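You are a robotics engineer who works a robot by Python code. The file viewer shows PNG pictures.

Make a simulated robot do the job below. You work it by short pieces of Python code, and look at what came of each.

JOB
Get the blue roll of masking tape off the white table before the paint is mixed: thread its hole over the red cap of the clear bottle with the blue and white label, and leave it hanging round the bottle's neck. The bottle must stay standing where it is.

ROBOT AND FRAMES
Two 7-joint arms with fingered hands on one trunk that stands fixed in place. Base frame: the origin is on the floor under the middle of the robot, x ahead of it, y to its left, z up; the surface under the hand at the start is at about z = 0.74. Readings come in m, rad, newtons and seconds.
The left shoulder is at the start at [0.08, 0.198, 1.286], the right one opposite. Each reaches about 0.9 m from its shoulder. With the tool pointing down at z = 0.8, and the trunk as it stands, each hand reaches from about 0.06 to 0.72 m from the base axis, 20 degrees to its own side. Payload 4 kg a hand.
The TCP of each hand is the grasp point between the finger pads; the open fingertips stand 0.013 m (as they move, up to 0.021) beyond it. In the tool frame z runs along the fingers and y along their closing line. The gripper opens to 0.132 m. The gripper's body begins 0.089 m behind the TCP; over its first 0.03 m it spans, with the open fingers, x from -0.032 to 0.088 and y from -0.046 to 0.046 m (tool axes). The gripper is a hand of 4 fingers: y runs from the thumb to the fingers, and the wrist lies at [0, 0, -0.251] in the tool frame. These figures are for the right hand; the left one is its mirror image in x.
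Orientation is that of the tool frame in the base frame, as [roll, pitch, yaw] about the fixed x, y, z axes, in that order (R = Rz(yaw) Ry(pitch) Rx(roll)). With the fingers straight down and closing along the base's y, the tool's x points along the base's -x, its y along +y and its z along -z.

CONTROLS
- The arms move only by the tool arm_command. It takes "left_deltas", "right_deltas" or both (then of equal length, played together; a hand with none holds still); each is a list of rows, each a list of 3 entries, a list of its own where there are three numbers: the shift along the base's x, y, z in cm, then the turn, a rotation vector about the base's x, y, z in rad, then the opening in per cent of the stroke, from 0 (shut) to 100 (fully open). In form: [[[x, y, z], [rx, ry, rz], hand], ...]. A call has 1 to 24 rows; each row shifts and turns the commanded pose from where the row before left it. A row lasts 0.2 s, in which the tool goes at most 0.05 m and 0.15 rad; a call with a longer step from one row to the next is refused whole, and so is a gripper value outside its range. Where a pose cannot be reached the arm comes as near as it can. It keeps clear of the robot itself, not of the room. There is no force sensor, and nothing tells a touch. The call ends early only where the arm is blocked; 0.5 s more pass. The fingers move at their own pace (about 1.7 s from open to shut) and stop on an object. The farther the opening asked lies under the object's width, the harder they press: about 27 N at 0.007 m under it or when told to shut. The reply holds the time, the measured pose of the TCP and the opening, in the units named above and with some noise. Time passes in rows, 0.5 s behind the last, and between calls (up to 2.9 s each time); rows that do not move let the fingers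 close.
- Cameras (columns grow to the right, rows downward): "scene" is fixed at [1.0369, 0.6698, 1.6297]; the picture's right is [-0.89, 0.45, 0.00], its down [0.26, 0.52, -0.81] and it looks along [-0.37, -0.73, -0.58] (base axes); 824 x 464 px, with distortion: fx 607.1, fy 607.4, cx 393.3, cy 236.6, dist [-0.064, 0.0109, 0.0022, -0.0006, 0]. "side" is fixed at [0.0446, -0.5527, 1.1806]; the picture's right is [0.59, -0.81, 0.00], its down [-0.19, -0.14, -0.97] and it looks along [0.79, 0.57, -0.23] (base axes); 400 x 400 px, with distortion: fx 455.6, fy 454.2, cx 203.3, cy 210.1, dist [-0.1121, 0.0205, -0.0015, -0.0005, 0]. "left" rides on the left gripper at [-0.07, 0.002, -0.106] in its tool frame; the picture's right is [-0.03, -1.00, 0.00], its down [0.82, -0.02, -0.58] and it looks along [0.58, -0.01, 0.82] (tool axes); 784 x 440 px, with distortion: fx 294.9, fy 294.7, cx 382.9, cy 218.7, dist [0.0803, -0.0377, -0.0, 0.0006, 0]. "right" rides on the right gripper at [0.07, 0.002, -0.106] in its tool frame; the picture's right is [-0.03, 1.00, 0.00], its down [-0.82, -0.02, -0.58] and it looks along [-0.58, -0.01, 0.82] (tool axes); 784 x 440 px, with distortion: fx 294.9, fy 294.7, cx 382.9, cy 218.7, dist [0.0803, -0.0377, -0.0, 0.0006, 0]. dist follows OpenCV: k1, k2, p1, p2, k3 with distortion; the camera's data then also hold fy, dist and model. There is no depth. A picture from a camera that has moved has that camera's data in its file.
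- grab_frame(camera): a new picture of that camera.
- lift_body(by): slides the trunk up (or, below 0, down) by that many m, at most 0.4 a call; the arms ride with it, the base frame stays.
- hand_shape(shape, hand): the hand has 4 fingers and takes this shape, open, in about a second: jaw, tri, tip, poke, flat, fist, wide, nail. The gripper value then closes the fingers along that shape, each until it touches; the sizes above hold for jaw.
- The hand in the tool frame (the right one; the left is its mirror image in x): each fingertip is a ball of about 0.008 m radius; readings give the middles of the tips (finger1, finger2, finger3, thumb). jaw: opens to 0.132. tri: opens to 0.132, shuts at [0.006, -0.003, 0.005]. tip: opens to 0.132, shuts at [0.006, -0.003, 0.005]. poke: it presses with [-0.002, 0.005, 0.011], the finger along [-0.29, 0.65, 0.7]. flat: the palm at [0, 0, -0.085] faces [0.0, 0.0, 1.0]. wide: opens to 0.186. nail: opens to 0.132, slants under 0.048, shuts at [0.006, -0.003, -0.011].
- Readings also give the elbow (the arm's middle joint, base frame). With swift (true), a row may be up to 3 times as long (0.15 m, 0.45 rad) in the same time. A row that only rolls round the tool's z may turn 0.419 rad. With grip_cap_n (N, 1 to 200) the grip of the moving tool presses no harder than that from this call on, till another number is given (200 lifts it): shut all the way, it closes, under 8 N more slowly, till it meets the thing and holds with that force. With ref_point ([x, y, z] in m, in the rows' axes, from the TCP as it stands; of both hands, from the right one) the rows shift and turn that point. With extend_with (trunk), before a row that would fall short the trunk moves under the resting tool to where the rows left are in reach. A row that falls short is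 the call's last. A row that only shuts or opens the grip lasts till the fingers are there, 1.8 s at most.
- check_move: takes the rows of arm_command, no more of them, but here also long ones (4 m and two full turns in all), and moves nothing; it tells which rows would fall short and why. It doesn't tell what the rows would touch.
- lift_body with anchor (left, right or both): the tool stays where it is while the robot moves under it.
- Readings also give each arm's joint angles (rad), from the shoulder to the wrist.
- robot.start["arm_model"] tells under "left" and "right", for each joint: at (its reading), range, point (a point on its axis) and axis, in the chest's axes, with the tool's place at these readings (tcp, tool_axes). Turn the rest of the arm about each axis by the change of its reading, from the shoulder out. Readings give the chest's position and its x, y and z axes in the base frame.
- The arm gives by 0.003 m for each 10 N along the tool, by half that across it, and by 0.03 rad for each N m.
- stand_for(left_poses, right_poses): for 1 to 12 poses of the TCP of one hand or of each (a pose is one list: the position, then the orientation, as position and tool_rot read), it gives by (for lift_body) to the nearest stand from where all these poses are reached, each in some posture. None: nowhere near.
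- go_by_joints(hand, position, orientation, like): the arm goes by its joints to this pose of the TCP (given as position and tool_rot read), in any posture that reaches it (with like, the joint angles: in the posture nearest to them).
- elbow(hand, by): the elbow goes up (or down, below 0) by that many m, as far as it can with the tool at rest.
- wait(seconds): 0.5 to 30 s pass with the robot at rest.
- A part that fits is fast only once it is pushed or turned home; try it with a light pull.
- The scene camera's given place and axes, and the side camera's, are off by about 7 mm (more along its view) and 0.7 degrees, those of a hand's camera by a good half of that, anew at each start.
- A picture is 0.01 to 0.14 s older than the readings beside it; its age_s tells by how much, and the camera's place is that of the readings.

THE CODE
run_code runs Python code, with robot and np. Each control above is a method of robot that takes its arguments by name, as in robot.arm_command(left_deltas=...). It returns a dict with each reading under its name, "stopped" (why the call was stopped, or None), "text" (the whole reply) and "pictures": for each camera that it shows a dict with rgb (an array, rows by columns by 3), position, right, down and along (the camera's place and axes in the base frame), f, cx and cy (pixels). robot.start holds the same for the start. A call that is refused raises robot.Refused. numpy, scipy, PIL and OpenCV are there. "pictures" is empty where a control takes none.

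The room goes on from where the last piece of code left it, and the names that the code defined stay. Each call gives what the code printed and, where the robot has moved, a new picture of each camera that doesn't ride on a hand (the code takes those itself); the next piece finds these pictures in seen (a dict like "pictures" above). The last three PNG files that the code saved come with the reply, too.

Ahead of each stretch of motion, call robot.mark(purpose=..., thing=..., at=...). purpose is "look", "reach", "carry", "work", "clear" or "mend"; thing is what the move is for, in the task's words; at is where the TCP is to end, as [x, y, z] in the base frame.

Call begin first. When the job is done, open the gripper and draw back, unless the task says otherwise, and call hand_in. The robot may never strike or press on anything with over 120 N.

Request:
begin()

```text
The code runs in /workdir/runs/start0.
t: 0.0
left_position: [0.6242, 0.1203, 1.0924]
left_tool_rot: [-3.141, 0.0, -3.14]
left_finger_gap: 0.1318
left_shape: jaw
left_fingertips: [[-0.0171, 0.0738, 0.0052], [0.0175, 0.0736, 0.0048], [0.0174, -0.0737, 0.005], [-0.018, -0.0735, 0.0055]]
left_joint angles: [-0.14, 0.691, 1.176, 0.175, 1.916, 2.784, -2.655]
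left_elbow: [0.336, 0.1621, 1.236]
right_position: [0.5401, -0.3839, 1.0925]
right_tool_rot: [3.142, -0.002, 3.14]
right_finger_gap: 0.1323
right_shape: jaw
right_fingertips: [[0.0177, 0.0743, 0.0051], [-0.0175, 0.0741, 0.0048], [-0.0178, -0.0747, 0.0051], [0.0182, -0.0743, 0.0054]]
right_joint angles: [0.387, 0.415, 1.578, 0.07, 1.847, 2.862, -0.112]
right_elbow: [0.2697, -0.2735, 1.236]
trunk travel left (down, up): [-0.695, 0.145]
chest position: [0.0045, -0.002, 1.2851]
chest axes: [[1.0, 0.0, -0.0032], [0.0, 1.0, 0.0008], [0.0032, -0.0008, 1.0]]
at 0 s; pictures: scene, side
```

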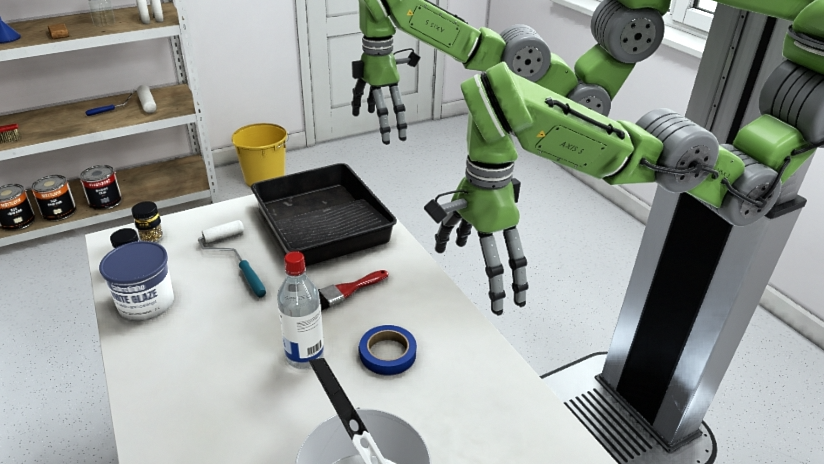

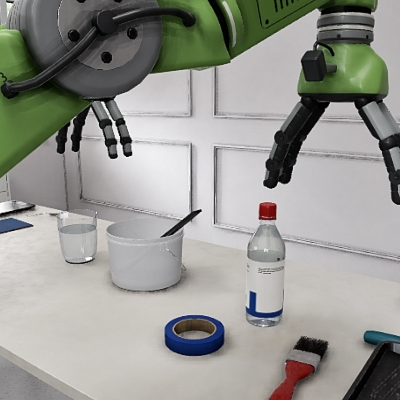

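```python
import numpy as np, cv2
from PIL import Image
print(robot.start.keys())
P={}
for c in ['scene','side','left','right']:
    r=robot.grab_frame(camera=c)
    P[c]=r['pictures'][c]
    print(c,{k:(v if k!='rgb' else v.shape) for k,v in P[c].items()})
def save(a,name,box=None,s=1):
    im=Image.fromarray(a)
    if box: im=im.crop(box)
    if s!=1: im=im.resize((int(im.width*s),int(im.height*s)),Image.BICUBIC)
    im.save(name)
save(P['left']['rgb'],'l.png',None,1.5)
save(P['right']['rgb'],'r.png',None,1.5)
save(P['scene']['rgb'],'s.png',(250,230,450,400),5)
print(robot.start['arm_model'])
```

```text
dict_keys(['stopped', 'text', 't', 'left_position', 'left_tool_rot', 'left_finger_gap', 'left_shape', 'left_fingertips', 'left_joint angles', 'left_elbow', 'right_position', 'right_tool_rot', 'right_finger_gap', 'right_shape', 'right_fingertips', 'right_joint angles', 'right_elbow', 'trunk travel left (down, up)', 'chest position', 'chest axes', 'pictures', 'arm_model'])
scene {'position': array([1.0369, 0.6698, 1.6297]), 'right': array([-0.894 ,  0.4482,  0.    ]), 'down': array([ 0.2597,  0.5181, -0.8149]), 'along': array([-0.3652, -0.7285, -0.5796]), 'f': 607.1, 'cx': 393.3, 'cy': 236.6, 'fy': 607.4, 'dist': array([-0.064 ,  0.0109,  0.0022, -0.0006,  0.    ]), 'model': 'radial', 'age_s': 0.078, 'rgb': (464, 824, 3)}
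side {'position': array([ 0.0446, -0.5527,  1.1806]), 'right': array([ 0.5883, -0.8086,  0.    ]), 'down': array([-0.1874, -0.1363, -0.9728]), 'along': array([ 0.7866,  0.5723, -0.2317]), 'f': 455.6, 'cx': 203.3, 'cy': 210.1, 'fy': 454.2, 'dist': array([-0.1121,  0.0205, -0.0015, -0.0005,  0.    ]), 'model': 'radial', 'age_s': 0.059, 'rgb': (400, 400, 3)}
left {'position': array([0.6939, 0.1215, 1.1981]), 'right': array([ 2.580e-02, -9.997e-01,  4.000e-04]), 'down': array([-0.8154, -0.0209,  0.5786]), 'along': array([-0.5783, -0.0152, -0.8157]), 'f': 294.9, 'cx': 382.9, 'cy': 218.7, 'fy': 294.7, 'dist': array([ 0.0803, -0.0377, -0.    ,  0.0006,  0.    ]), 'model': 'radial', 'age_s': 0.023, 'rgb': (440, 784, 3)}
right {'position': array([ 0.471 , -0.3829,  1.2008]), 'right': array([ 0.0251,  0.9997, -0.    ]), 'down': array([ 0.8161, -0.0205,  0.5775]), 'along': array([ 0.5773, -0.0146, -0.8164]), 'f': 294.9, 'cx': 382.9, 'cy': 218.7, 'fy': 294.7, 'dist': array([ 0.0803, -0.0377, -0.    ,  0.0006,  0.    ]), 'model': 'radial', 'age_s': 0.014, 'rgb': (440, 784, 3)}
{'left': {'at': [-0.1398, 0.69185, 1.17583, 0.17488, 1.91707, 2.78432, -2.65517], 'range': [[-1.8675, 1.8675], [-1.15192, 2.16421], [-0.45379, 1.65806], [0.03491, 2.56563], [-2.86234, 2.86234], [-2.86234, 2.86234], [-3.00197, 3.00197]], 'point': [[0.0755, 0.1986, 0.1003], [0.0759, 0.1986, 0.0002], [0.1824, 0.1835, -0.1287], [0.3307, 0.1627, -0.0447], [0.433, 0.1483, -0.032], [0.6157, 0.1226, 0.0629], [0.6161, 0.1225, -0.0071]], 'axis': [[-0.0032, 0.0008, 1.0], [-0.1394, -0.9902, 0.0003], [-0.1394, -0.9902, 0.0003], [-0.1394, -0.9902, 0.0003], [-0.8806, 0.1238, -0.4574], [-0.7684, 0.4051, 0.4955], [-0.0056, 0.001, 1.0]], 'slides': [False, False, False, False, False, False, False], 'tcp': [0.6171, 0.1223, -0.1885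], 'tool_axes': [[-1.0, -0.0002, -0.0056], [-0.0002, 1.0, -0.001], [0.0056, -0.001, -1.0]]}, 'right': {'at': [0.38676, 0.41521, 1.57848, 0.06999, 1.84586, 2.86251, -0.11222], 'range': [[-1.8675, 1.8675], [-1.15192, 2.16421], [-0.45379, 1.65806], [0.03491, 2.56563], [-2.86234, 2.86234], [-2.86234, 2.86234], [-3.00197, 3.00197]], 'point': [[0.0755, -0.1964, 0.1006], [0.0759, -0.1965, 0.0005], [0.1391, -0.2222, -0.1529], [0.2669, -0.2743, -0.0507], [0.3623, -0.3132, -0.0359], [0.5313, -0.3821, 0.0628], [0.5317, -0.3821, -0.0072]], 'axis': [[0.0032, -0.0008, -1.0], [-0.3773, -0.9261, -0.0005], [-0.3773, -0.9261, -0.0005], [-0.3773, -0.9261, -0.0005], [0.8144, -0.332, 0.4759], [0.8635, -0.0976, -0.4948], [0.0062, -0.0008, -1.0]], 'slides': [False, False, False, False, False, False, False], 'tcp': [0.5328, -0.3823, -0.1885], 'tool_axes': [[-1.0, 0.0002, -0.0062], [0.0002, 1.0, -0.0008], [0.0062, -0.0008, -1.0]]}}
at 0 s; pictures: l.png, r.png, s.png
```

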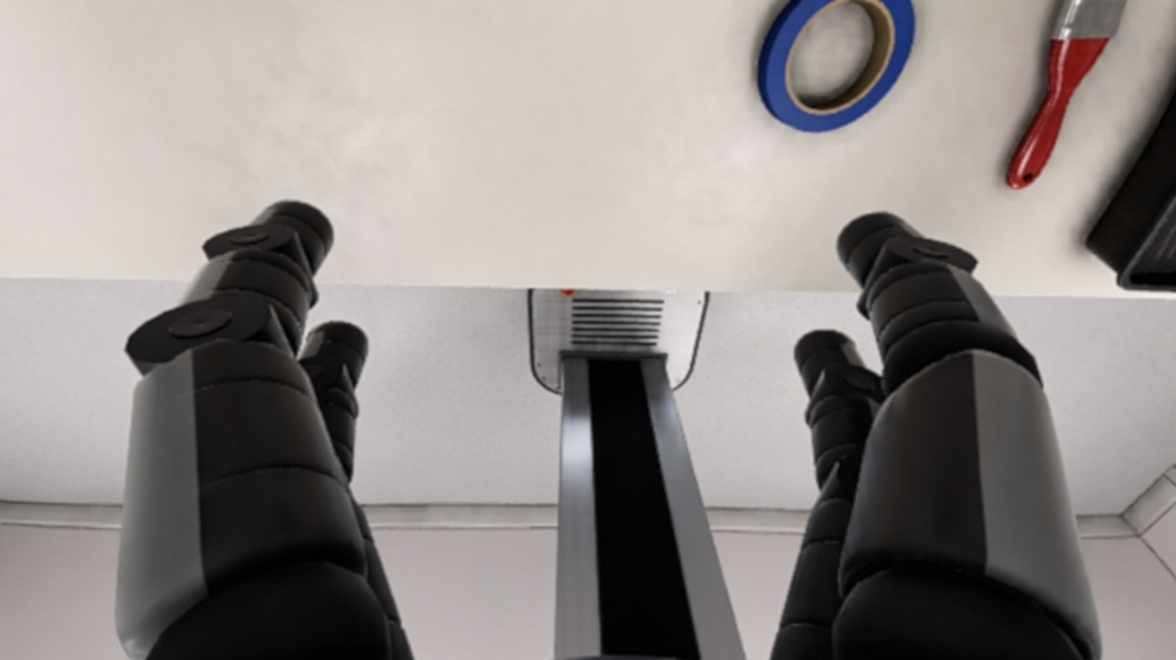

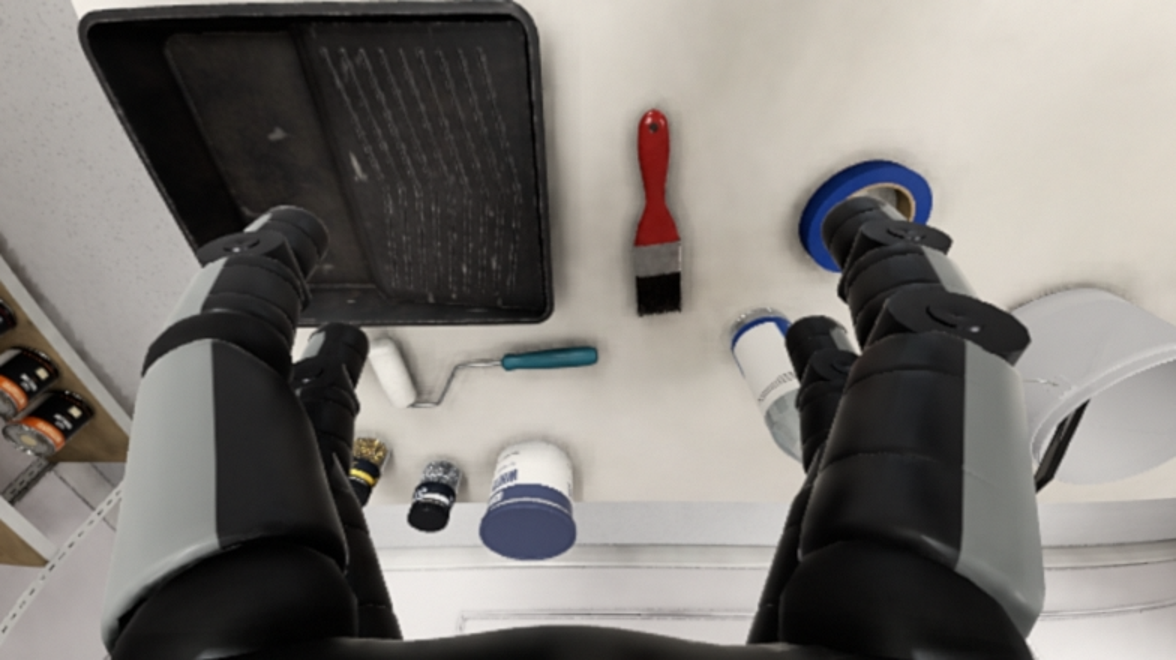

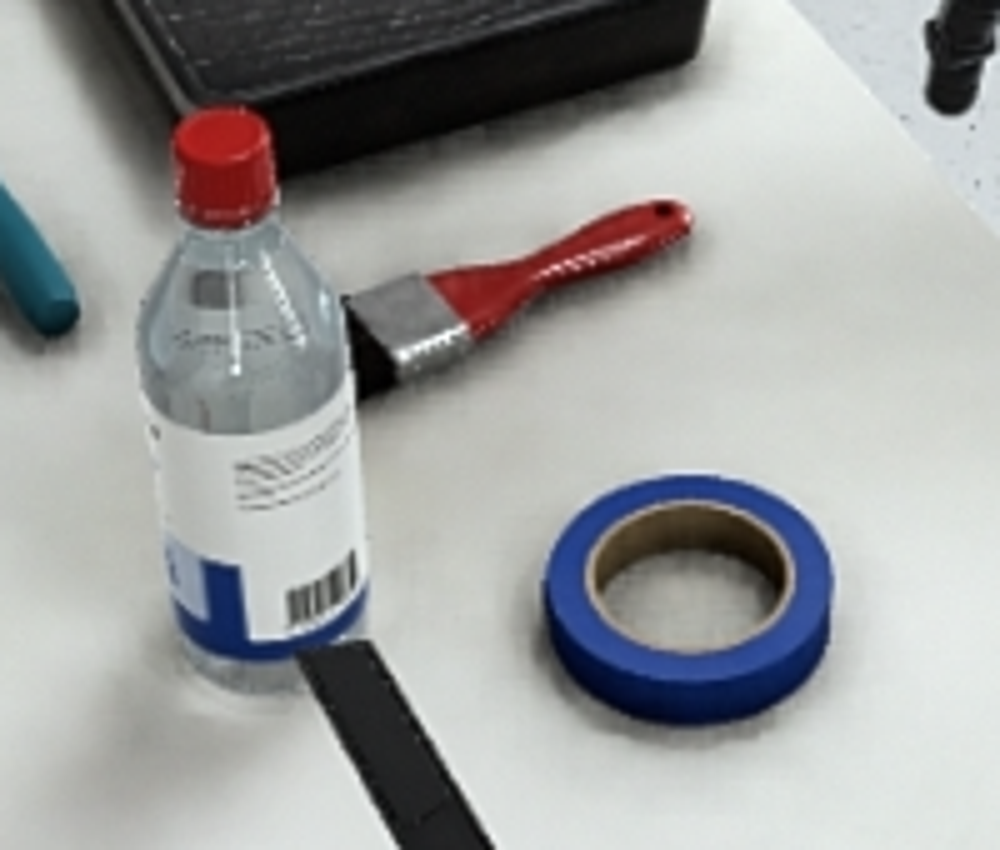

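```python
def K(p): return np.array([[p['f'],0,p['cx']],[0,p.get('fy',p['f']),p['cy']],[0,0,1.]])
def Rm(p):
    R=np.array([p['right'],p['down'],p['along']],float)
    u,s,vt=np.linalg.svd(R); return u@vt
def ray(p,uv):
    n=cv2.undistortPointsIter(np.array([[uv]],float),K(p),np.array(p['dist'],float),None,None,(cv2.TERM_CRITERIA_COUNT|cv2.TERM_CRITERIA_EPS,100,1e-9))[0,0]
    d=Rm(p).T@np.array([n[0],n[1],1.]); return d/np.linalg.norm(d)
def proj(p,X):
    X=np.atleast_2d(np.array(X,float)); Xc=(X-p['position'])@Rm(p).T
    return cv2.projectPoints(Xc,np.zeros(3),np.zeros(3),K(p),np.array(p['dist'],float))[0][:,0]
def onz(p,uv,z):
    d=ray(p,uv); return p['position']+d*(z-p['position'][2])/d[2]
def tri(obs):
    A=np.zeros((3,3));b=np.zeros(3)
    for p,uv in obs:
        d=ray(p,uv);M=np.eye(3)-np.outer(d,d);A+=M;b+=M@p['position']
    X=np.linalg.solve(A,b)
    return X,[np.round(proj(p,X)[0]-uv,1) for p,uv in obs]
save(P['side']['rgb'],'sd.png',(150,190,350,400),5)
save(P['left']['rgb'],'l.png',(480,0,780,200),4)
save(P['right']['rgb'],'r.png',(400,50,700,330),4)
```

```text
at 0 s; pictures: sd.png, l.png, r.png
```

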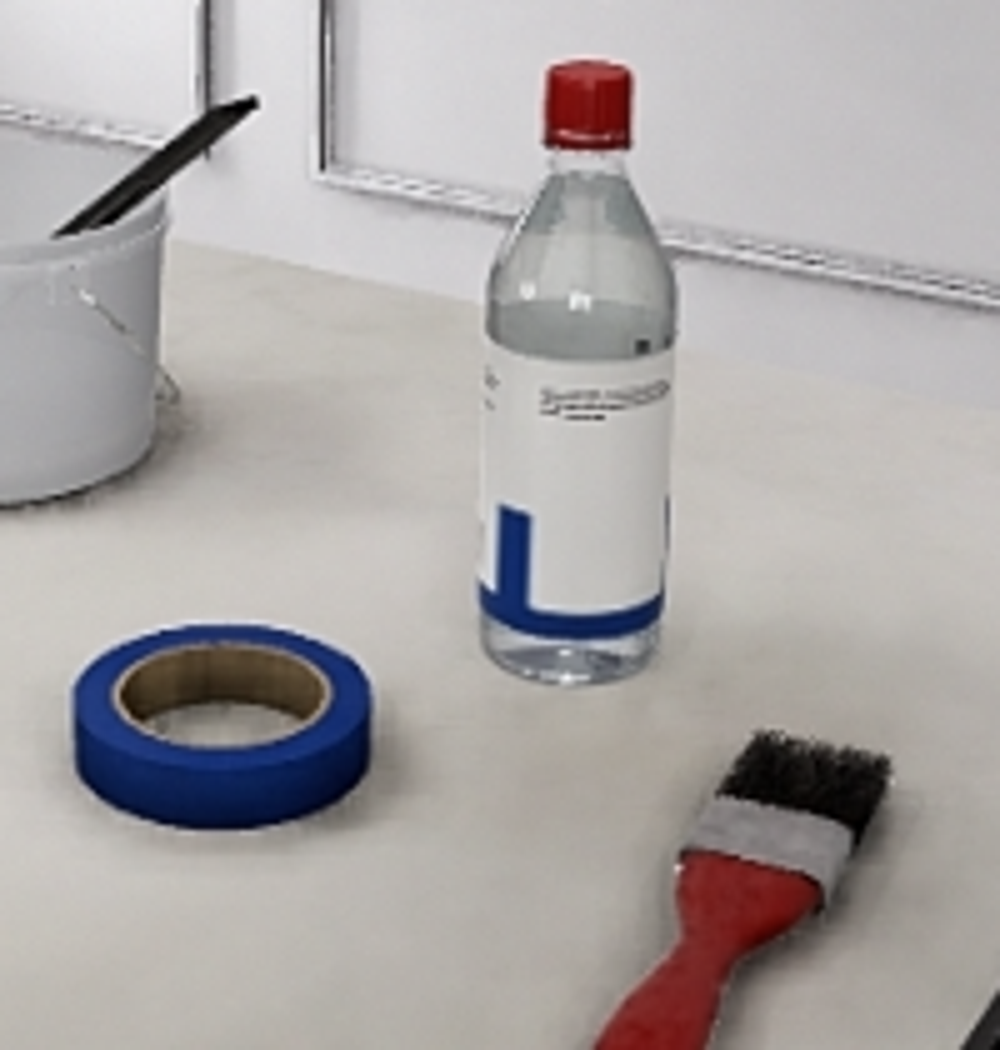

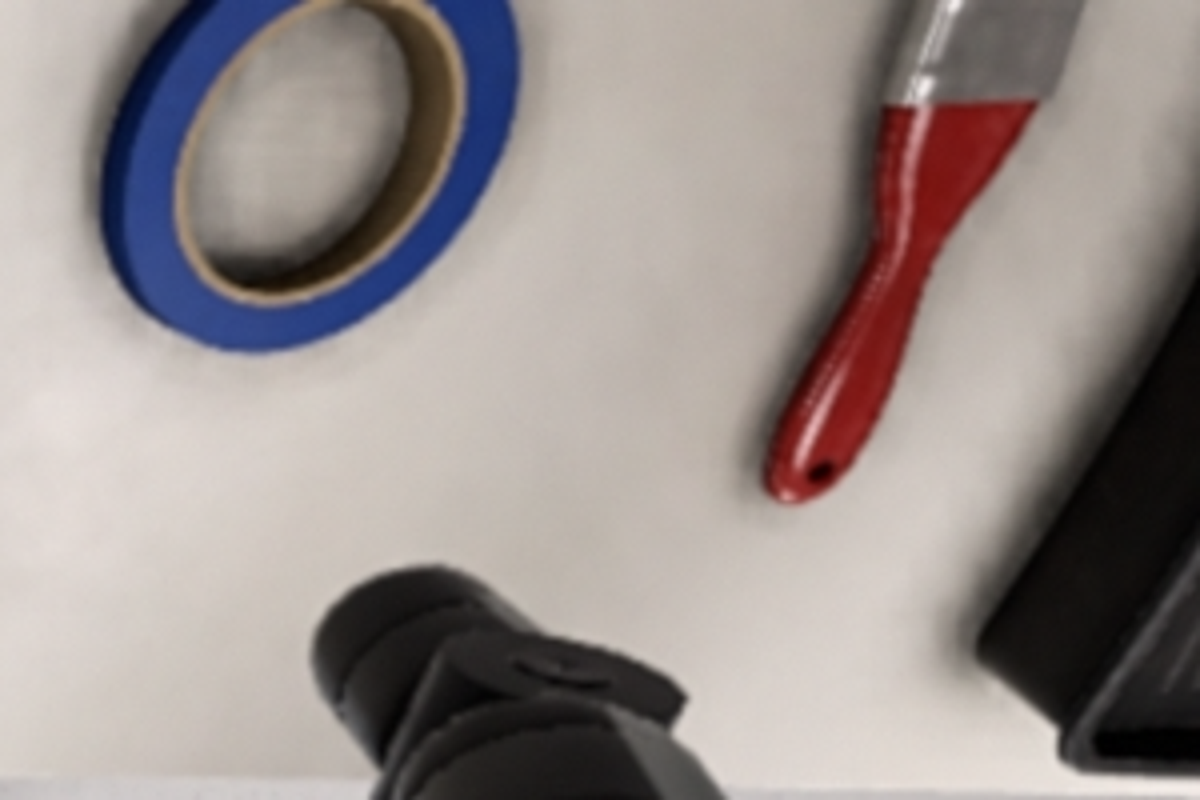

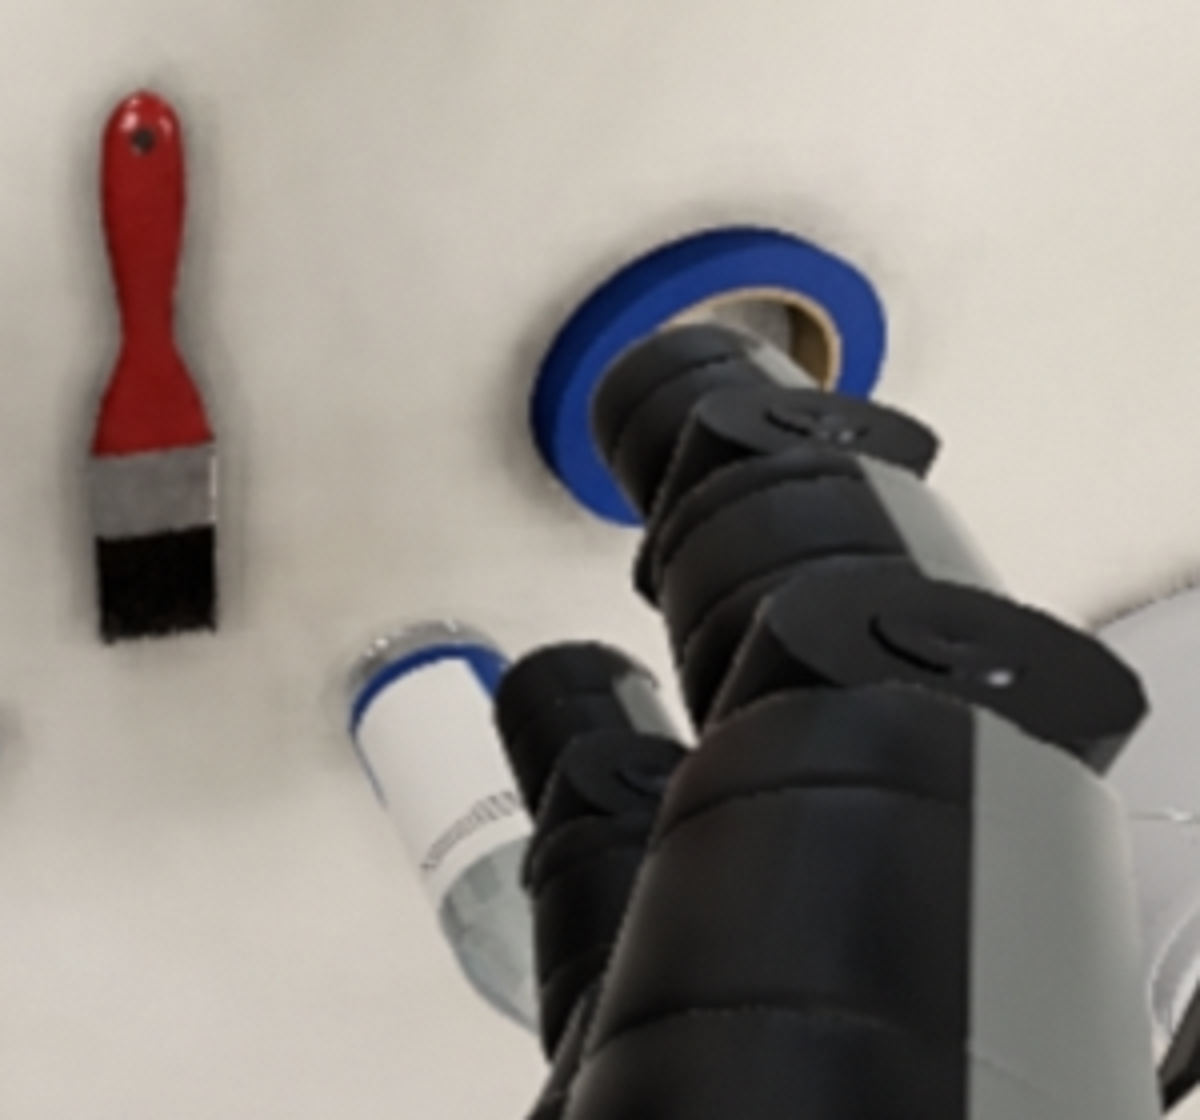

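```python
def Z(b,s): return lambda x,y: np.array([b[0]+(x+.5)/s-.5,b[1]+(y+.5)/s-.5])
zs=Z((250,230),5); zd=Z((150,190),5); zl=Z((480,0),4); zr=Z((400,50),4)
S,D,L,R=P['scene'],P['side'],P['left'],P['right']
print('brush hole',tri([(S,zs(665,208)),(L,zl(822,472)),(R,zr(143,140))]))
print('brush hole LR',tri([(L,zl(822,472)),(R,zr(143,140))]))
print('ferrule +y top',tri([(S,zs(470,325)),(L,zl(886,106)),(R,zr(214,443)),(D,zd(682,853))]))
print('ferrule -y top',tri([(S,zs(427,277)),(L,zl(1038,100)),(R,zr(92,457)),(D,zd(820,882))]))
print('tape top',tri([(S,zs(690,577)),(D,zd(222,694))]))
print('tape top',tri([(S,zs(690,577)),(D,zd(222,694)),(L,zl(318,148))]))
print('cap top',tri([(S,zs(222,135)),(D,zd(590,70))]))
print('bottle base',tri([(S,zs(272,640)),(D,zd(570,652))]))
for z in (0.74,0.765):
  print(z)
  for p,zz,pts in [(S,zs,[(545,585),(834,580),(690,475),(690,684),(588,580),(795,575)]),(D,zd,[(73,705),(372,700),(222,624),(222,772),(113,697),(333,690)])]:
    print([np.round(onz(p,zz(*q),z),4)[:2] for q in pts])
```

```text
brush hole (array([ 0.56618097, -0.31504904,  0.75448623]), [array([1.8, 0.5]), array([-0.7,  1.3]), array([-2.1,  4.2])])
brush hole LR (array([ 0.56458435, -0.31379895,  0.75371205]), [array([-2.7,  2.3]), array([-1.2,  2.8])])
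ferrule +y top (array([ 0.67835348, -0.27213293,  0.7559804 ]), [array([3.1, 2. ]), array([2.1, 1.4]), array([1.4, 2.8]), array([3.5, 0.6])])
ferrule -y top (array([ 0.68348355, -0.31888299,  0.75566005]), [array([1.4, 0.1]), array([-0.3,  1.6]), array([2.6, 3. ]), array([2.9, 2.2])])
tape top (array([ 0.66486255, -0.08610194,  0.76788142]), [array([2.5, 1.1]), array([ 2.7, -1. ])])
tape top (array([ 0.66432682, -0.08857686,  0.76873038]), [array([ 2.2, -0.1]), array([ 3.6, -0.9]), array([-3.4,  0.6])])
cap top (array([ 0.81454376, -0.15043948,  0.99146168]), [array([1.7, 1.7]), array([ 1.7, -1.3])])
bottle base (array([ 0.81731449, -0.15127793,  0.74201219]), [array([2.1, 1.4]), array([ 2.2, -1.1])])
0.74
[array([ 0.7103, -0.1378]), array([ 0.6047, -0.088 ]), array([ 0.6299, -0.1688]), array([ 0.6814, -0.0639]), array([ 0.6936, -0.1326]), array([ 0.6175, -0.0976])]
[array([ 0.658 , -0.0106]), array([ 0.7314, -0.104 ]), array([ 0.7501, -0.0149]), array([ 0.6515, -0.0896]), array([ 0.6725, -0.0191]), array([ 0.7292, -0.0867])]
0.765
[array([ 0.7195, -0.1151]), array([ 0.6169, -0.0667]), array([ 0.6413, -0.1452]), array([ 0.6914, -0.0433]), array([ 0.7033, -0.11  ]), array([ 0.6293, -0.076 ])]
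[array([ 0.6232, -0.0414]), array([ 0.6924, -0.1295]), array([ 0.71  , -0.0454]), array([ 0.6171, -0.1159]), array([ 0.6369, -0.0494]), array([ 0.6903, -0.1131])]
at 0 s; pictures: none, as the robot has not moved
```

```python
from scipy.spatial.transform import Rotation as Rot
R0=np.diag([-1.,1,-1])
def toolR(tilt,yaw): return (Rot.from_euler('z',yaw,degrees=True)*Rot.from_euler('y',-tilt,degrees=True)).as_matrix()@R0
def eul(Rm_): return Rot.from_matrix(Rm_).as_euler('xyz')
st=robot.start
p0=np.array(st['right_position']); Rr0=Rot.from_euler('xyz',st['right_tool_rot']).as_matrix()
def rows_abs(p,Rc,wps):
    rows=[]
    for q,Rq,g in wps:
        rows.append([list(map(float,(np.array(q)-p)*100)),list(map(float,Rot.from_matrix(Rq@Rc.T).as_rotvec())),float(g)])
        p=np.array(q);Rc=Rq
    return rows
print(toolR(20,4)[:,2])
for t in (18,20,22,24,26,28,30,34):
    Rt=toolR(t,4)
    r=robot.check_move(right_deltas=rows_abs(p0,Rr0,[([.664,-.087,.757],toolR(18,4),100),([.68,-.1,1.03],Rt,100),([.815,-.151,1.03],Rt,100),([.815,-.151,.92],Rt,100)]))
    print(t,r['text'])
    print('   ',robot.stand_for(right_poses=[[.664,-.087,.757,*eul(toolR(18,4))],[.815,-.151,1.03,*eul(Rt)],[.815,-.151,.92,*eul(Rt)]])['text'])
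save(S['rgb'],'s.png',(410,150,560,330),5)
save(D['rgb'],'sd.png',(240,40,400,220),5)
save(S['rgb'],'s2.png',(330,30,440,160),7)
```

```text
[ 0.341187    0.02385812 -0.93969262]
18 right hand would fall short: row 3, 4 (row 3: the arm is stretched; short by 0.012 m and 0.0 rad; no clear posture reaches the last pose from here; it does with the tool turned by [0.035, -0.524, 0.0] rad about the base axes; with extend_with the robot looks for a place from which the rows are in reach)
right fingertips at the last pose, as now bent (base frame): [[0.793, -0.077, 0.911], [0.827, -0.075, 0.922], [0.837, -0.223, 0.922], [0.803, -0.225, 0.911]]
    by: None
20 right hand would fall short: row 3, 4 (row 3: the arm is stretched; short by 0.003 m and 0.0 rad; the last pose is in reach with the trunk moved by -0.1 m; with extend_with the robot looks for a place from which the rows are in reach)
right fingertips at the last pose, as now bent (base frame): [[0.793, -0.077, 0.91], [0.827, -0.075, 0.923], [0.837, -0.223, 0.923], [0.803, -0.225, 0.91]]
    by: None
22 right hand would fall short: row 4 (row 4: the arm is stretched; short by 0.024 m and 0.0 rad; the last pose is in reach with the trunk moved by -0.05 m; with extend_with the robot looks for a place from which the rows are in reach)
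right fingertips at the last pose, as now bent (base frame): [[0.793, -0.077, 0.91], [0.827, -0.075, 0.923], [0.837, -0.223, 0.923], [0.804, -0.225, 0.91]]
    by: None
24 every row is in reach
right fingertips at the last pose, as now bent (base frame): [[0.794, -0.077, 0.909], [0.827, -0.075, 0.924], [0.837, -0.223, 0.924], [0.804, -0.225, 0.909]]
    by: None
26 every row is in reach
right fingertips at the last pose, as now bent (base frame): [[0.794, -0.077, 0.909], [0.826, -0.075, 0.925], [0.837, -0.223, 0.925], [0.805, -0.225, 0.909]]
    by: None
28 every row is in reach
right fingertips at the last pose, as now bent (base frame): [[0.795, -0.077, 0.908], [0.826, -0.075, 0.925], [0.837, -0.223, 0.925], [0.805, -0.225, 0.908]]
    by: None
30 every row is in reach
right fingertips at the last pose, as now bent (base frame): [[0.795, -0.077, 0.908], [0.826, -0.075, 0.926], [0.837, -0.223, 0.926], [0.806, -0.225, 0.908]]
    by: -0.1
34 every row is in reach
right fingertips at the last pose, as now bent (base frame): [[0.796, -0.077, 0.907], [0.826, -0.075, 0.927], [0.836, -0.223, 0.927], [0.807, -0.225, 0.907]]
    by: -0.1
at 0 s; pictures: scene, side, s.png, sd.png, s2.png
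```

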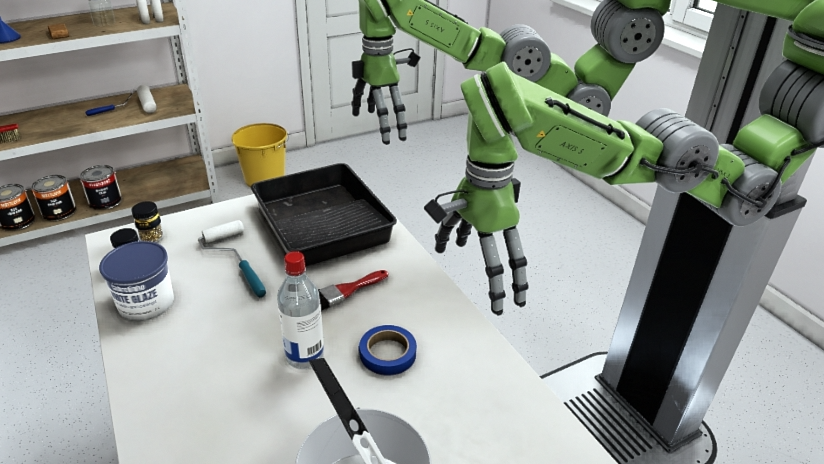

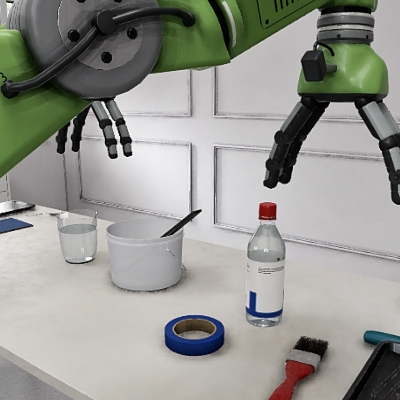

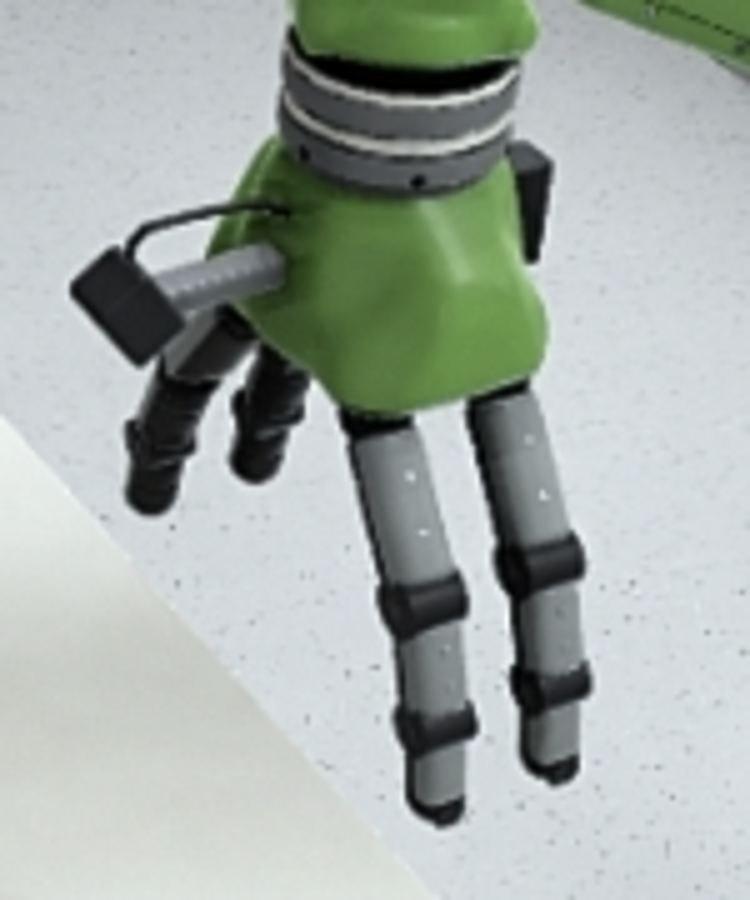

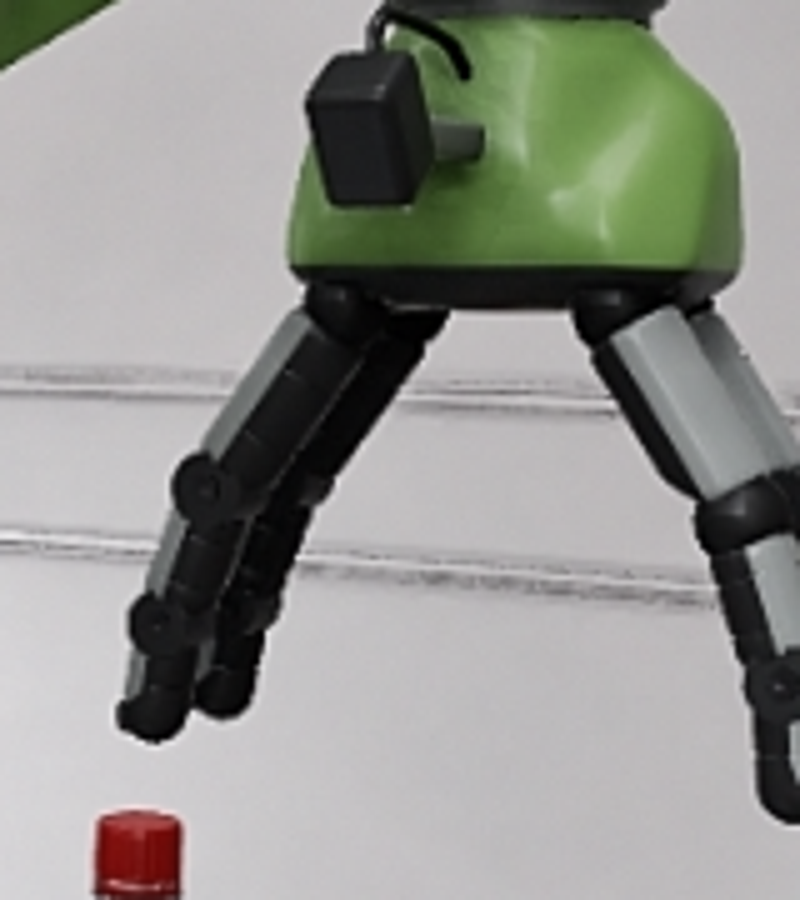

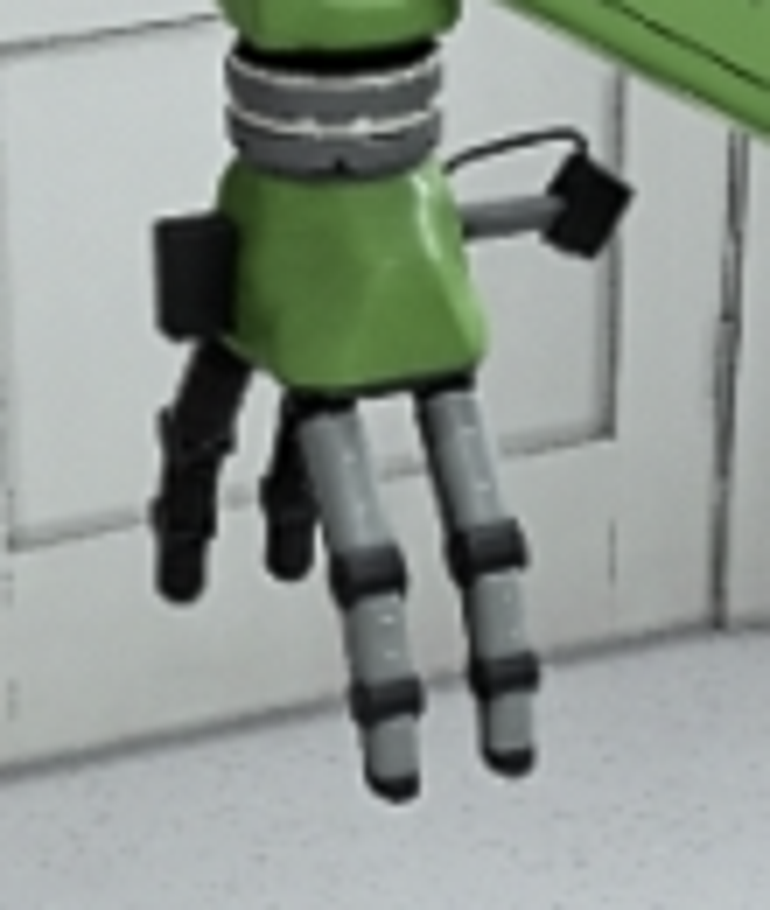

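```python
from scipy.optimize import least_squares
def tip(side,x,y,r=st):
    Rt=Rot.from_euler('xyz',r[side+'_tool_rot']).as_matrix()
    return np.array(r[side+'_position'])+Rt@np.array([x,y,.005])
a=Z((410,150),5);b=Z((330,30),7);c=Z((240,40),5)
known=[('scene',tip('left',-.018,.074),a(435,800)),('scene',tip('left',.018,.074),a(550,757)),('scene',tip('left',-.018,-.074),a(152,490)),('scene',tip('left',.018,-.074),a(255,458)),
('scene',tip('right',-.018,.074),b(392,775)),('scene',tip('right',.018,.074),b(507,750)),('scene',tip('right',-.018,-.074),b(182,580)),('scene',tip('right',.018,-.074),b(290,558)),
('side',tip('right',.018,.074),c(157,712)),('side',tip('right',-.018,.074),c(225,690)),('side',tip('right',.018,-.074),c(790,790))]
for n,X,uv in known: print(n,np.round(proj(P[n],X)[0]-uv,1))
for x in (.018,-.018):
  for y in (.074,-.074): print(x,y,proj(D,tip('left',x,y)),proj(R,tip('right',x,y))*1.5,proj(L,tip('left',x,y))*1.5)
save(D['rgb'],'sd.png',(40,100,160,180),8)
```

```text
scene [ 1.9 -2.9]
scene [ 0.9 -2.4]
scene [ 2.1 -0.1]
scene [1.8 0. ]
scene [2.1 0.6]
scene [1.8 0.5]
scene [2.1 1. ]
scene [1.7 1.1]
side [4. 1.]
side [3.7 1.5]
side [7.1 0.7]
0.018 0.074 [[ 64.9085438  151.39699991]] [[853.64113195 233.6761511 ]] [[332.70278123 347.42440263]]
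0.018 -0.074 [[116.77808218 156.10235088]] [[302.83773784 246.04319357]] [[805.84785996 356.48748483]]
-0.018 0.074 [[ 79.29456638 149.80195867]] [[813.52212312 341.43212793]] [[291.83660175 239.1987231 ]]
-0.018 -0.074 [[131.11739566 154.22406652]] [[346.47726756 350.21191846]] [[850.85312962 251.71176785]]
at 0 s; pictures: sd.png
```

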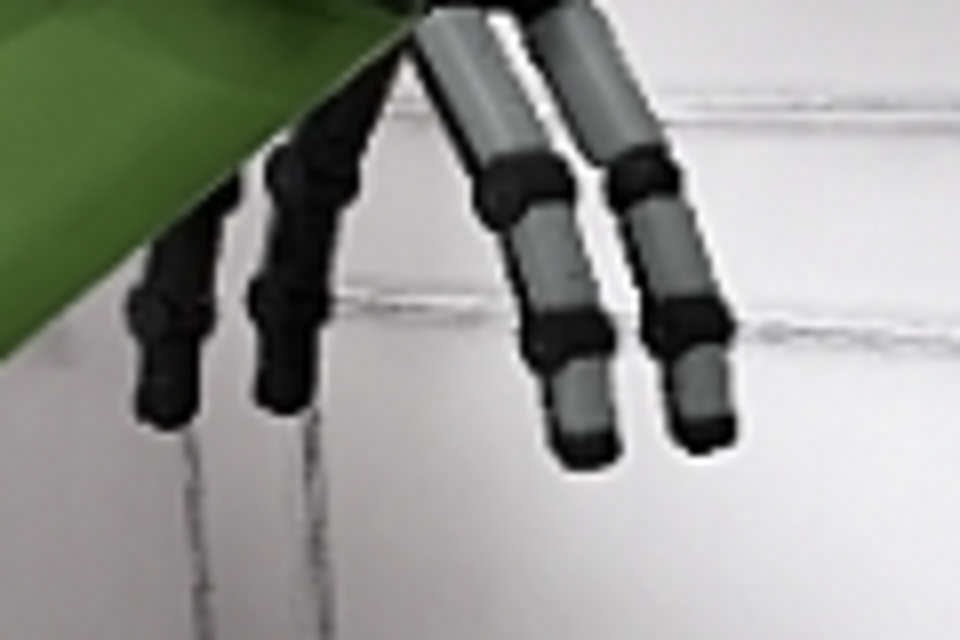

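```python
e=Z((40,100),8)
known+= [('side',tip('left',.018,.074),e(166,398)),('side',tip('left',-.018,.074),e(284,385)),('side',tip('left',.018,-.074),e(585,436)),('side',tip('left',-.018,-.074),e(702,420))]
feats=[[('scene',zs(665,208)),('left',zl(822,472)),('right',zr(143,140))],
[('scene',zs(470,325)),('left',zl(886,106)),('right',zr(214,443)),('side',zd(682,853))],
[('scene',zs(427,277)),('left',zl(1038,100)),('right',zr(92,457)),('side',zd(820,882))],
[('scene',zs(690,577)),('side',zd(222,693)),('left',zl(316,152))],
[('scene',zs(222,135)),('side',zd(590,70))],
[('scene',zs(272,640)),('side',zd(570,652))]]
names=['scene','side','left','right']
def corr(p,d):
    q=dict(p); Rn=Rot.from_rotvec(d[3:6]).as_matrix()@Rm(p)
    q['right'],q['down'],q['along']=Rn; q['position']=p['position']+Rm(p).T@d[:3]; return q
def res(v):
    C={n:corr(P[n],v[6*i:6*i+6]) for i,n in enumerate(names)}; o=[]
    for n,X,uv in known: o+=list((proj(C[n],X)[0]-uv)/.8)
    for j,f in enumerate(feats):
        for n,uv in f: o+=list((proj(C[n],v[24+3*j:27+3*j])[0]-uv)/.7)
    for i in range(4):
        k=1 if i<2 else .55
        o+=list(v[6*i:6*i+3]/(.005*k))+list(v[6*i+3:6*i+6]/(.009*k))
    return np.array(o)
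v0=np.r_[np.zeros(24),np.concatenate([tri([(P[n],uv) for n,uv in f])[0] for f in feats])]
sol=least_squares(res,v0,x_scale=.01); v=sol.x
np.set_printoptions(precision=4,suppress=True,linewidth=150)
print(v[:24].reshape(4,6));print(v[24:].reshape(-1,3));print(np.round(res(v),1))
dC={n:v[6*i:6*i+6] for i,n in enumerate(names)}
C={n:corr(P[n],dC[n]) for n in names}
def circ(c,r,n=60):
    t=np.linspace(0,2*np.pi,n); return np.c_[c[0]+r*np.cos(t),c[1]+r*np.sin(t),np.full(n,c[2])]
def overlay(p,curves,name,box,s):
    im=np.array(Image.fromarray(p['rgb']).crop(box).resize((int((box[2]-box[0])*s),int((box[3]-box[1])*s)),Image.BICUBIC))
    for cu in curves:
        for u in proj(p,cu):
            q=(u-np.array(box[:2])+.5)*s-.5
            if np.all(np.abs(q)<1e4): cv2.circle(im,(int(round(q[0])),int(round(q[1]))),1,(0,255,0),-1)
    Image.fromarray(im).save(name)
T=v[33:36];B=v[36:39]
cur=[circ(T,.0565),circ(T,.038),circ(T-[0,0,.025],.0565),circ(B,.017),circ(B-[0,0,.09],.038),circ(B-[0,0,.2],.038)]
overlay(C['scene'],cur,'s.png',(260,240,430,390),6)
overlay(C['side'],cur,'sd.png',(155,195,305,365),6)
overlay(C['left'],cur[:3],'l.png',(490,0,630,110),6)
```

```text
[[-0.     -0.003   0.0074  0.0024 -0.0037  0.0046]
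 [-0.0014 -0.0026 -0.0044  0.008  -0.011  -0.0007]
 [-0.0017  0.0029 -0.0011  0.0009 -0.0002 -0.0047]
 [-0.0003  0.0011  0.0023  0.0019 -0.0001  0.002 ]]
[[ 0.5638 -0.3144  0.7575]
 [ 0.6759 -0.2753  0.7532]
 [ 0.6812 -0.3231  0.7543]
 [ 0.6604 -0.0945  0.7647]
 [ 0.8091 -0.1601  0.9866]
 [ 0.8122 -0.1601  0.7366]]
[ 0.3 -1.2 -0.7 -0.6  0.2  1.   0.1  1.1  0.3  0.   0.1  0.   0.2  0.1 -0.1  0.2 -0.6 -0.3 -1.1  0.2  1.2 -0.4  0.6 -0.   0.1 -0.1  0.1  0.1 -0.3
  0.2  0.5 -0.9 -0.8  0.2 -0.5  0.9  1.2  2.7  1.6 -0.  -0.1 -0.9 -0.4 -0.4 -1.6 -1.3 -0.1  0.1  0.7 -0.  -0.6  0.9 -0.1 -0.8  1.1 -0.1 -0.9  0.
  0.   0.   0.  -0.  -0.1 -0.1 -0.1  0.  -0.  -0.6  1.5  0.3 -0.4  0.5 -0.3 -0.5 -0.9  0.9 -1.2 -0.1 -0.6  1.1 -0.4  0.2 -0.  -0.9 -0.1  0.4  0.9
  0.4 -0.   0.4]
at 0 s; pictures: s.png, sd.png, l.png
```

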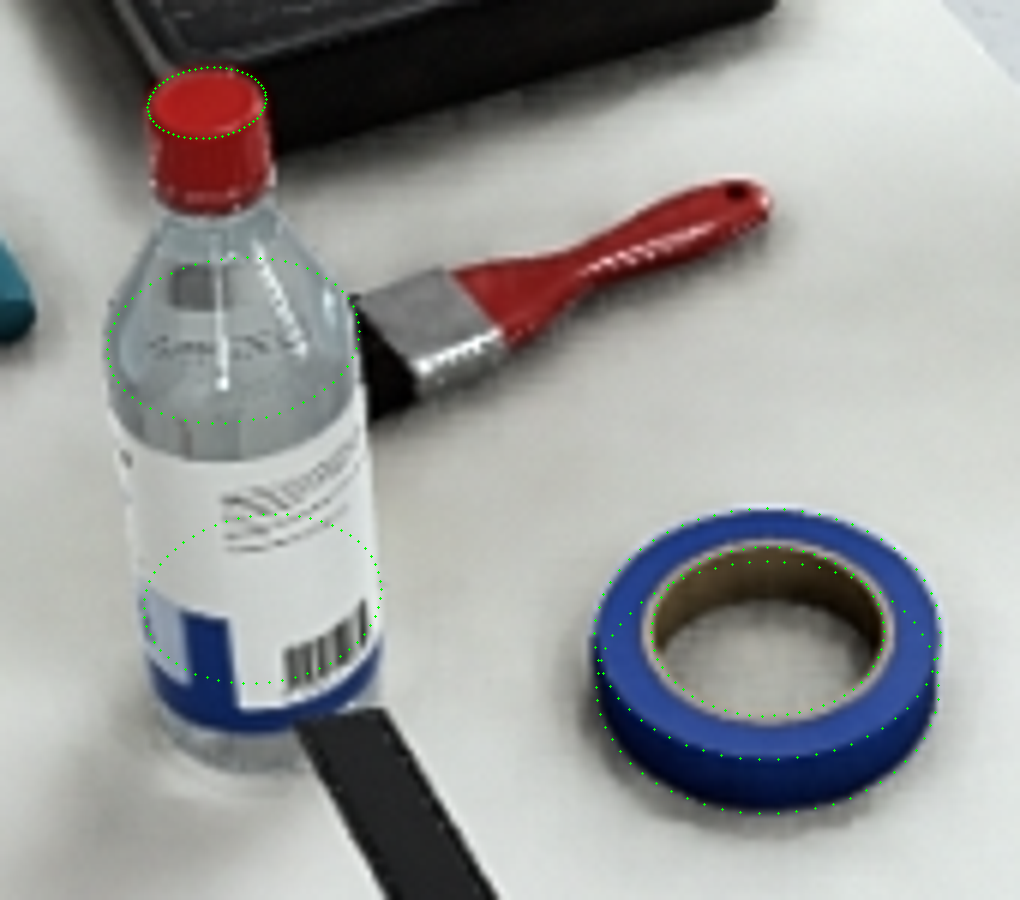

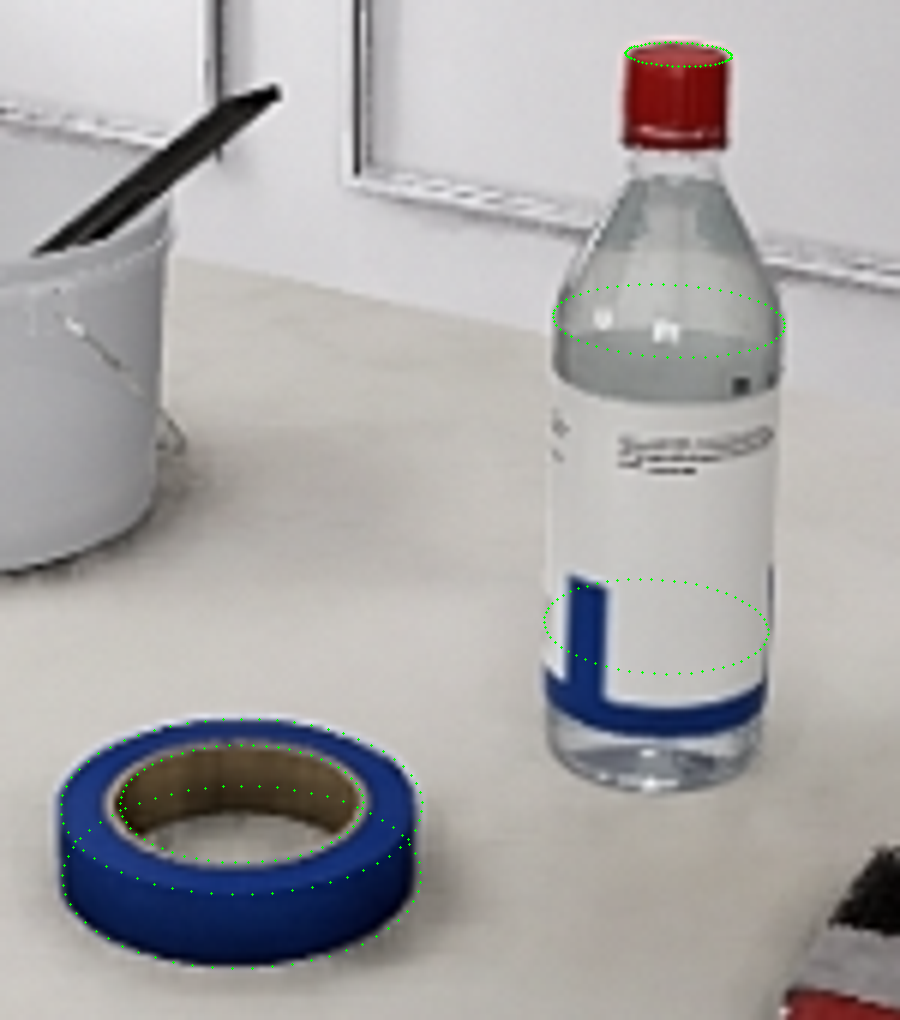

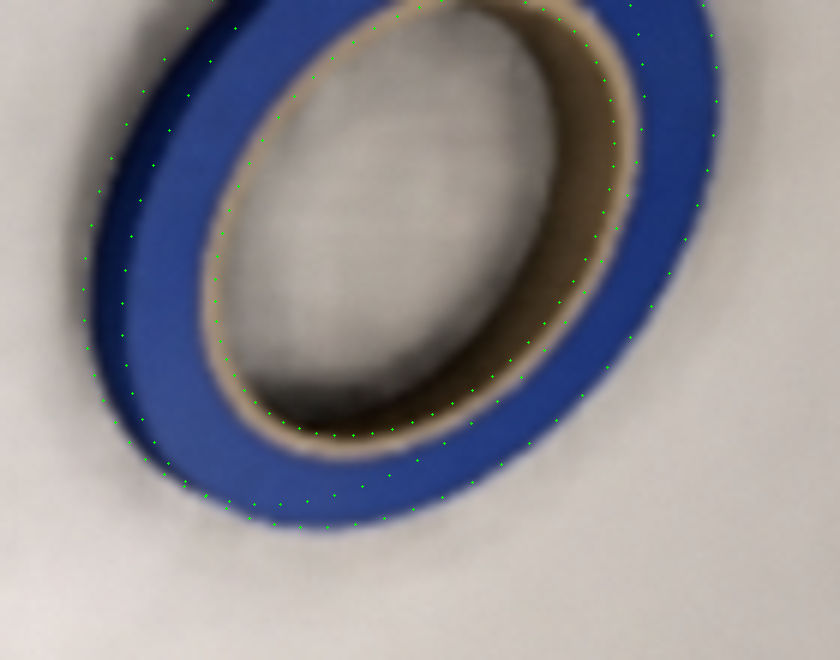

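```python
from scipy.spatial.transform import Slerp
from math import comb
cmd={'p':p0.copy(),'R':Rr0.copy(),'g':100.}
def path(ctrl,R1,g1,n,ease=True):
    pts=np.array([cmd['p']]+[np.array(c,float) for c in ctrl]);k=len(pts)-1
    u=np.linspace(0,1,400); Bz=sum(comb(k,i)*(u**i*(1-u)**(k-i))[:,None]*pts[i] for i in range(k+1))
    s=np.r_[0,np.cumsum(np.linalg.norm(np.diff(Bz,axis=0),axis=1))]; s=s/s[-1] if s[-1]>1e-9 else u
    sl=Slerp([0,1],Rot.from_matrix([cmd['R'],R1])); w=[]
    for i in range(1,n+1):
        t=i/n; f=(.5-.5*np.cos(np.pi*t)) if ease else t
        f=min(max(f,0),1)
        w.append((np.array([np.interp(f,s,Bz[:,j]) for j in range(3)]),sl(f).as_matrix(),cmd['g']+(g1-cmd['g'])*f))
    return w
def show(r):
    for k in ('t','stopped','right_position','right_tool_rot','right_finger_gap','right_fingertips','right_joint angles','chest position','left_position'): print(k,r.get(k))
def go(w,**kw):
    rows=rows_abs(cmd['p'],cmd['R'],w)
    r=robot.arm_command(right_deltas=rows,**kw)
    cmd['p'],cmd['R'],cmd['g']=w[-1][0].copy(),w[-1][1].copy(),w[-1][2]
    show(r); return r
Rg=toolR(17,3)
G=np.array([.6576,-.0947,.765]); pre=G-Rg[:,2]*.075
w=path([pre-Rg[:,2]*.17,pre],Rg,96,15)
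print(robot.check_move(right_deltas=rows_abs(cmd['p'],cmd['R'],w+[(G,Rg,96)]))['text'])
print(max(np.linalg.norm(r_[0]) for r_ in rows_abs(cmd['p'],cmd['R'],w)))
robot.mark(purpose='reach',thing='blue roll of masking tape',at=[float(x) for x in pre])
r1=go(w)
H1=robot.grab_frame(camera='right')['pictures']['right']
T=np.array([.6604,-.0945,.7647])
overlay(corr(H1,dC['right']*[1,1,1,0,0,0]),[circ(T,.056),circ(T,.038),circ(T-[0,0,.024],.056),circ([.81,-.16,.8],.038),circ([.81,-.16,.88],.038)],'r.png',(0,0,784,440),1.8)
```

```text
every row is in reach
right fingertips at the last pose, as now bent (base frame): [[0.636, -0.021, 0.756], [0.671, -0.019, 0.767], [0.679, -0.167, 0.767], [0.644, -0.169, 0.756]]
4.412999338822581
t 4.2
stopped None
right_position [0.6346, -0.0949, 0.8379]
right_tool_rot [-3.14, 0.297, -3.088]
right_finger_gap 0.1284
right_fingertips [[0.0184, 0.071, 0.0062], [-0.0177, 0.0702, 0.0065], [-0.0181, -0.0709, 0.0067], [0.0184, -0.0724, 0.0053]]
right_joint angles [-0.204, 0.182, 0.707, 0.932, 2.515, 1.843, 1.133]
chest position [0.0041, 0.0011, 1.2835]
left_position [0.6237, 0.1217, 1.0916]
at 4 s; pictures: scene, side, r.png
```

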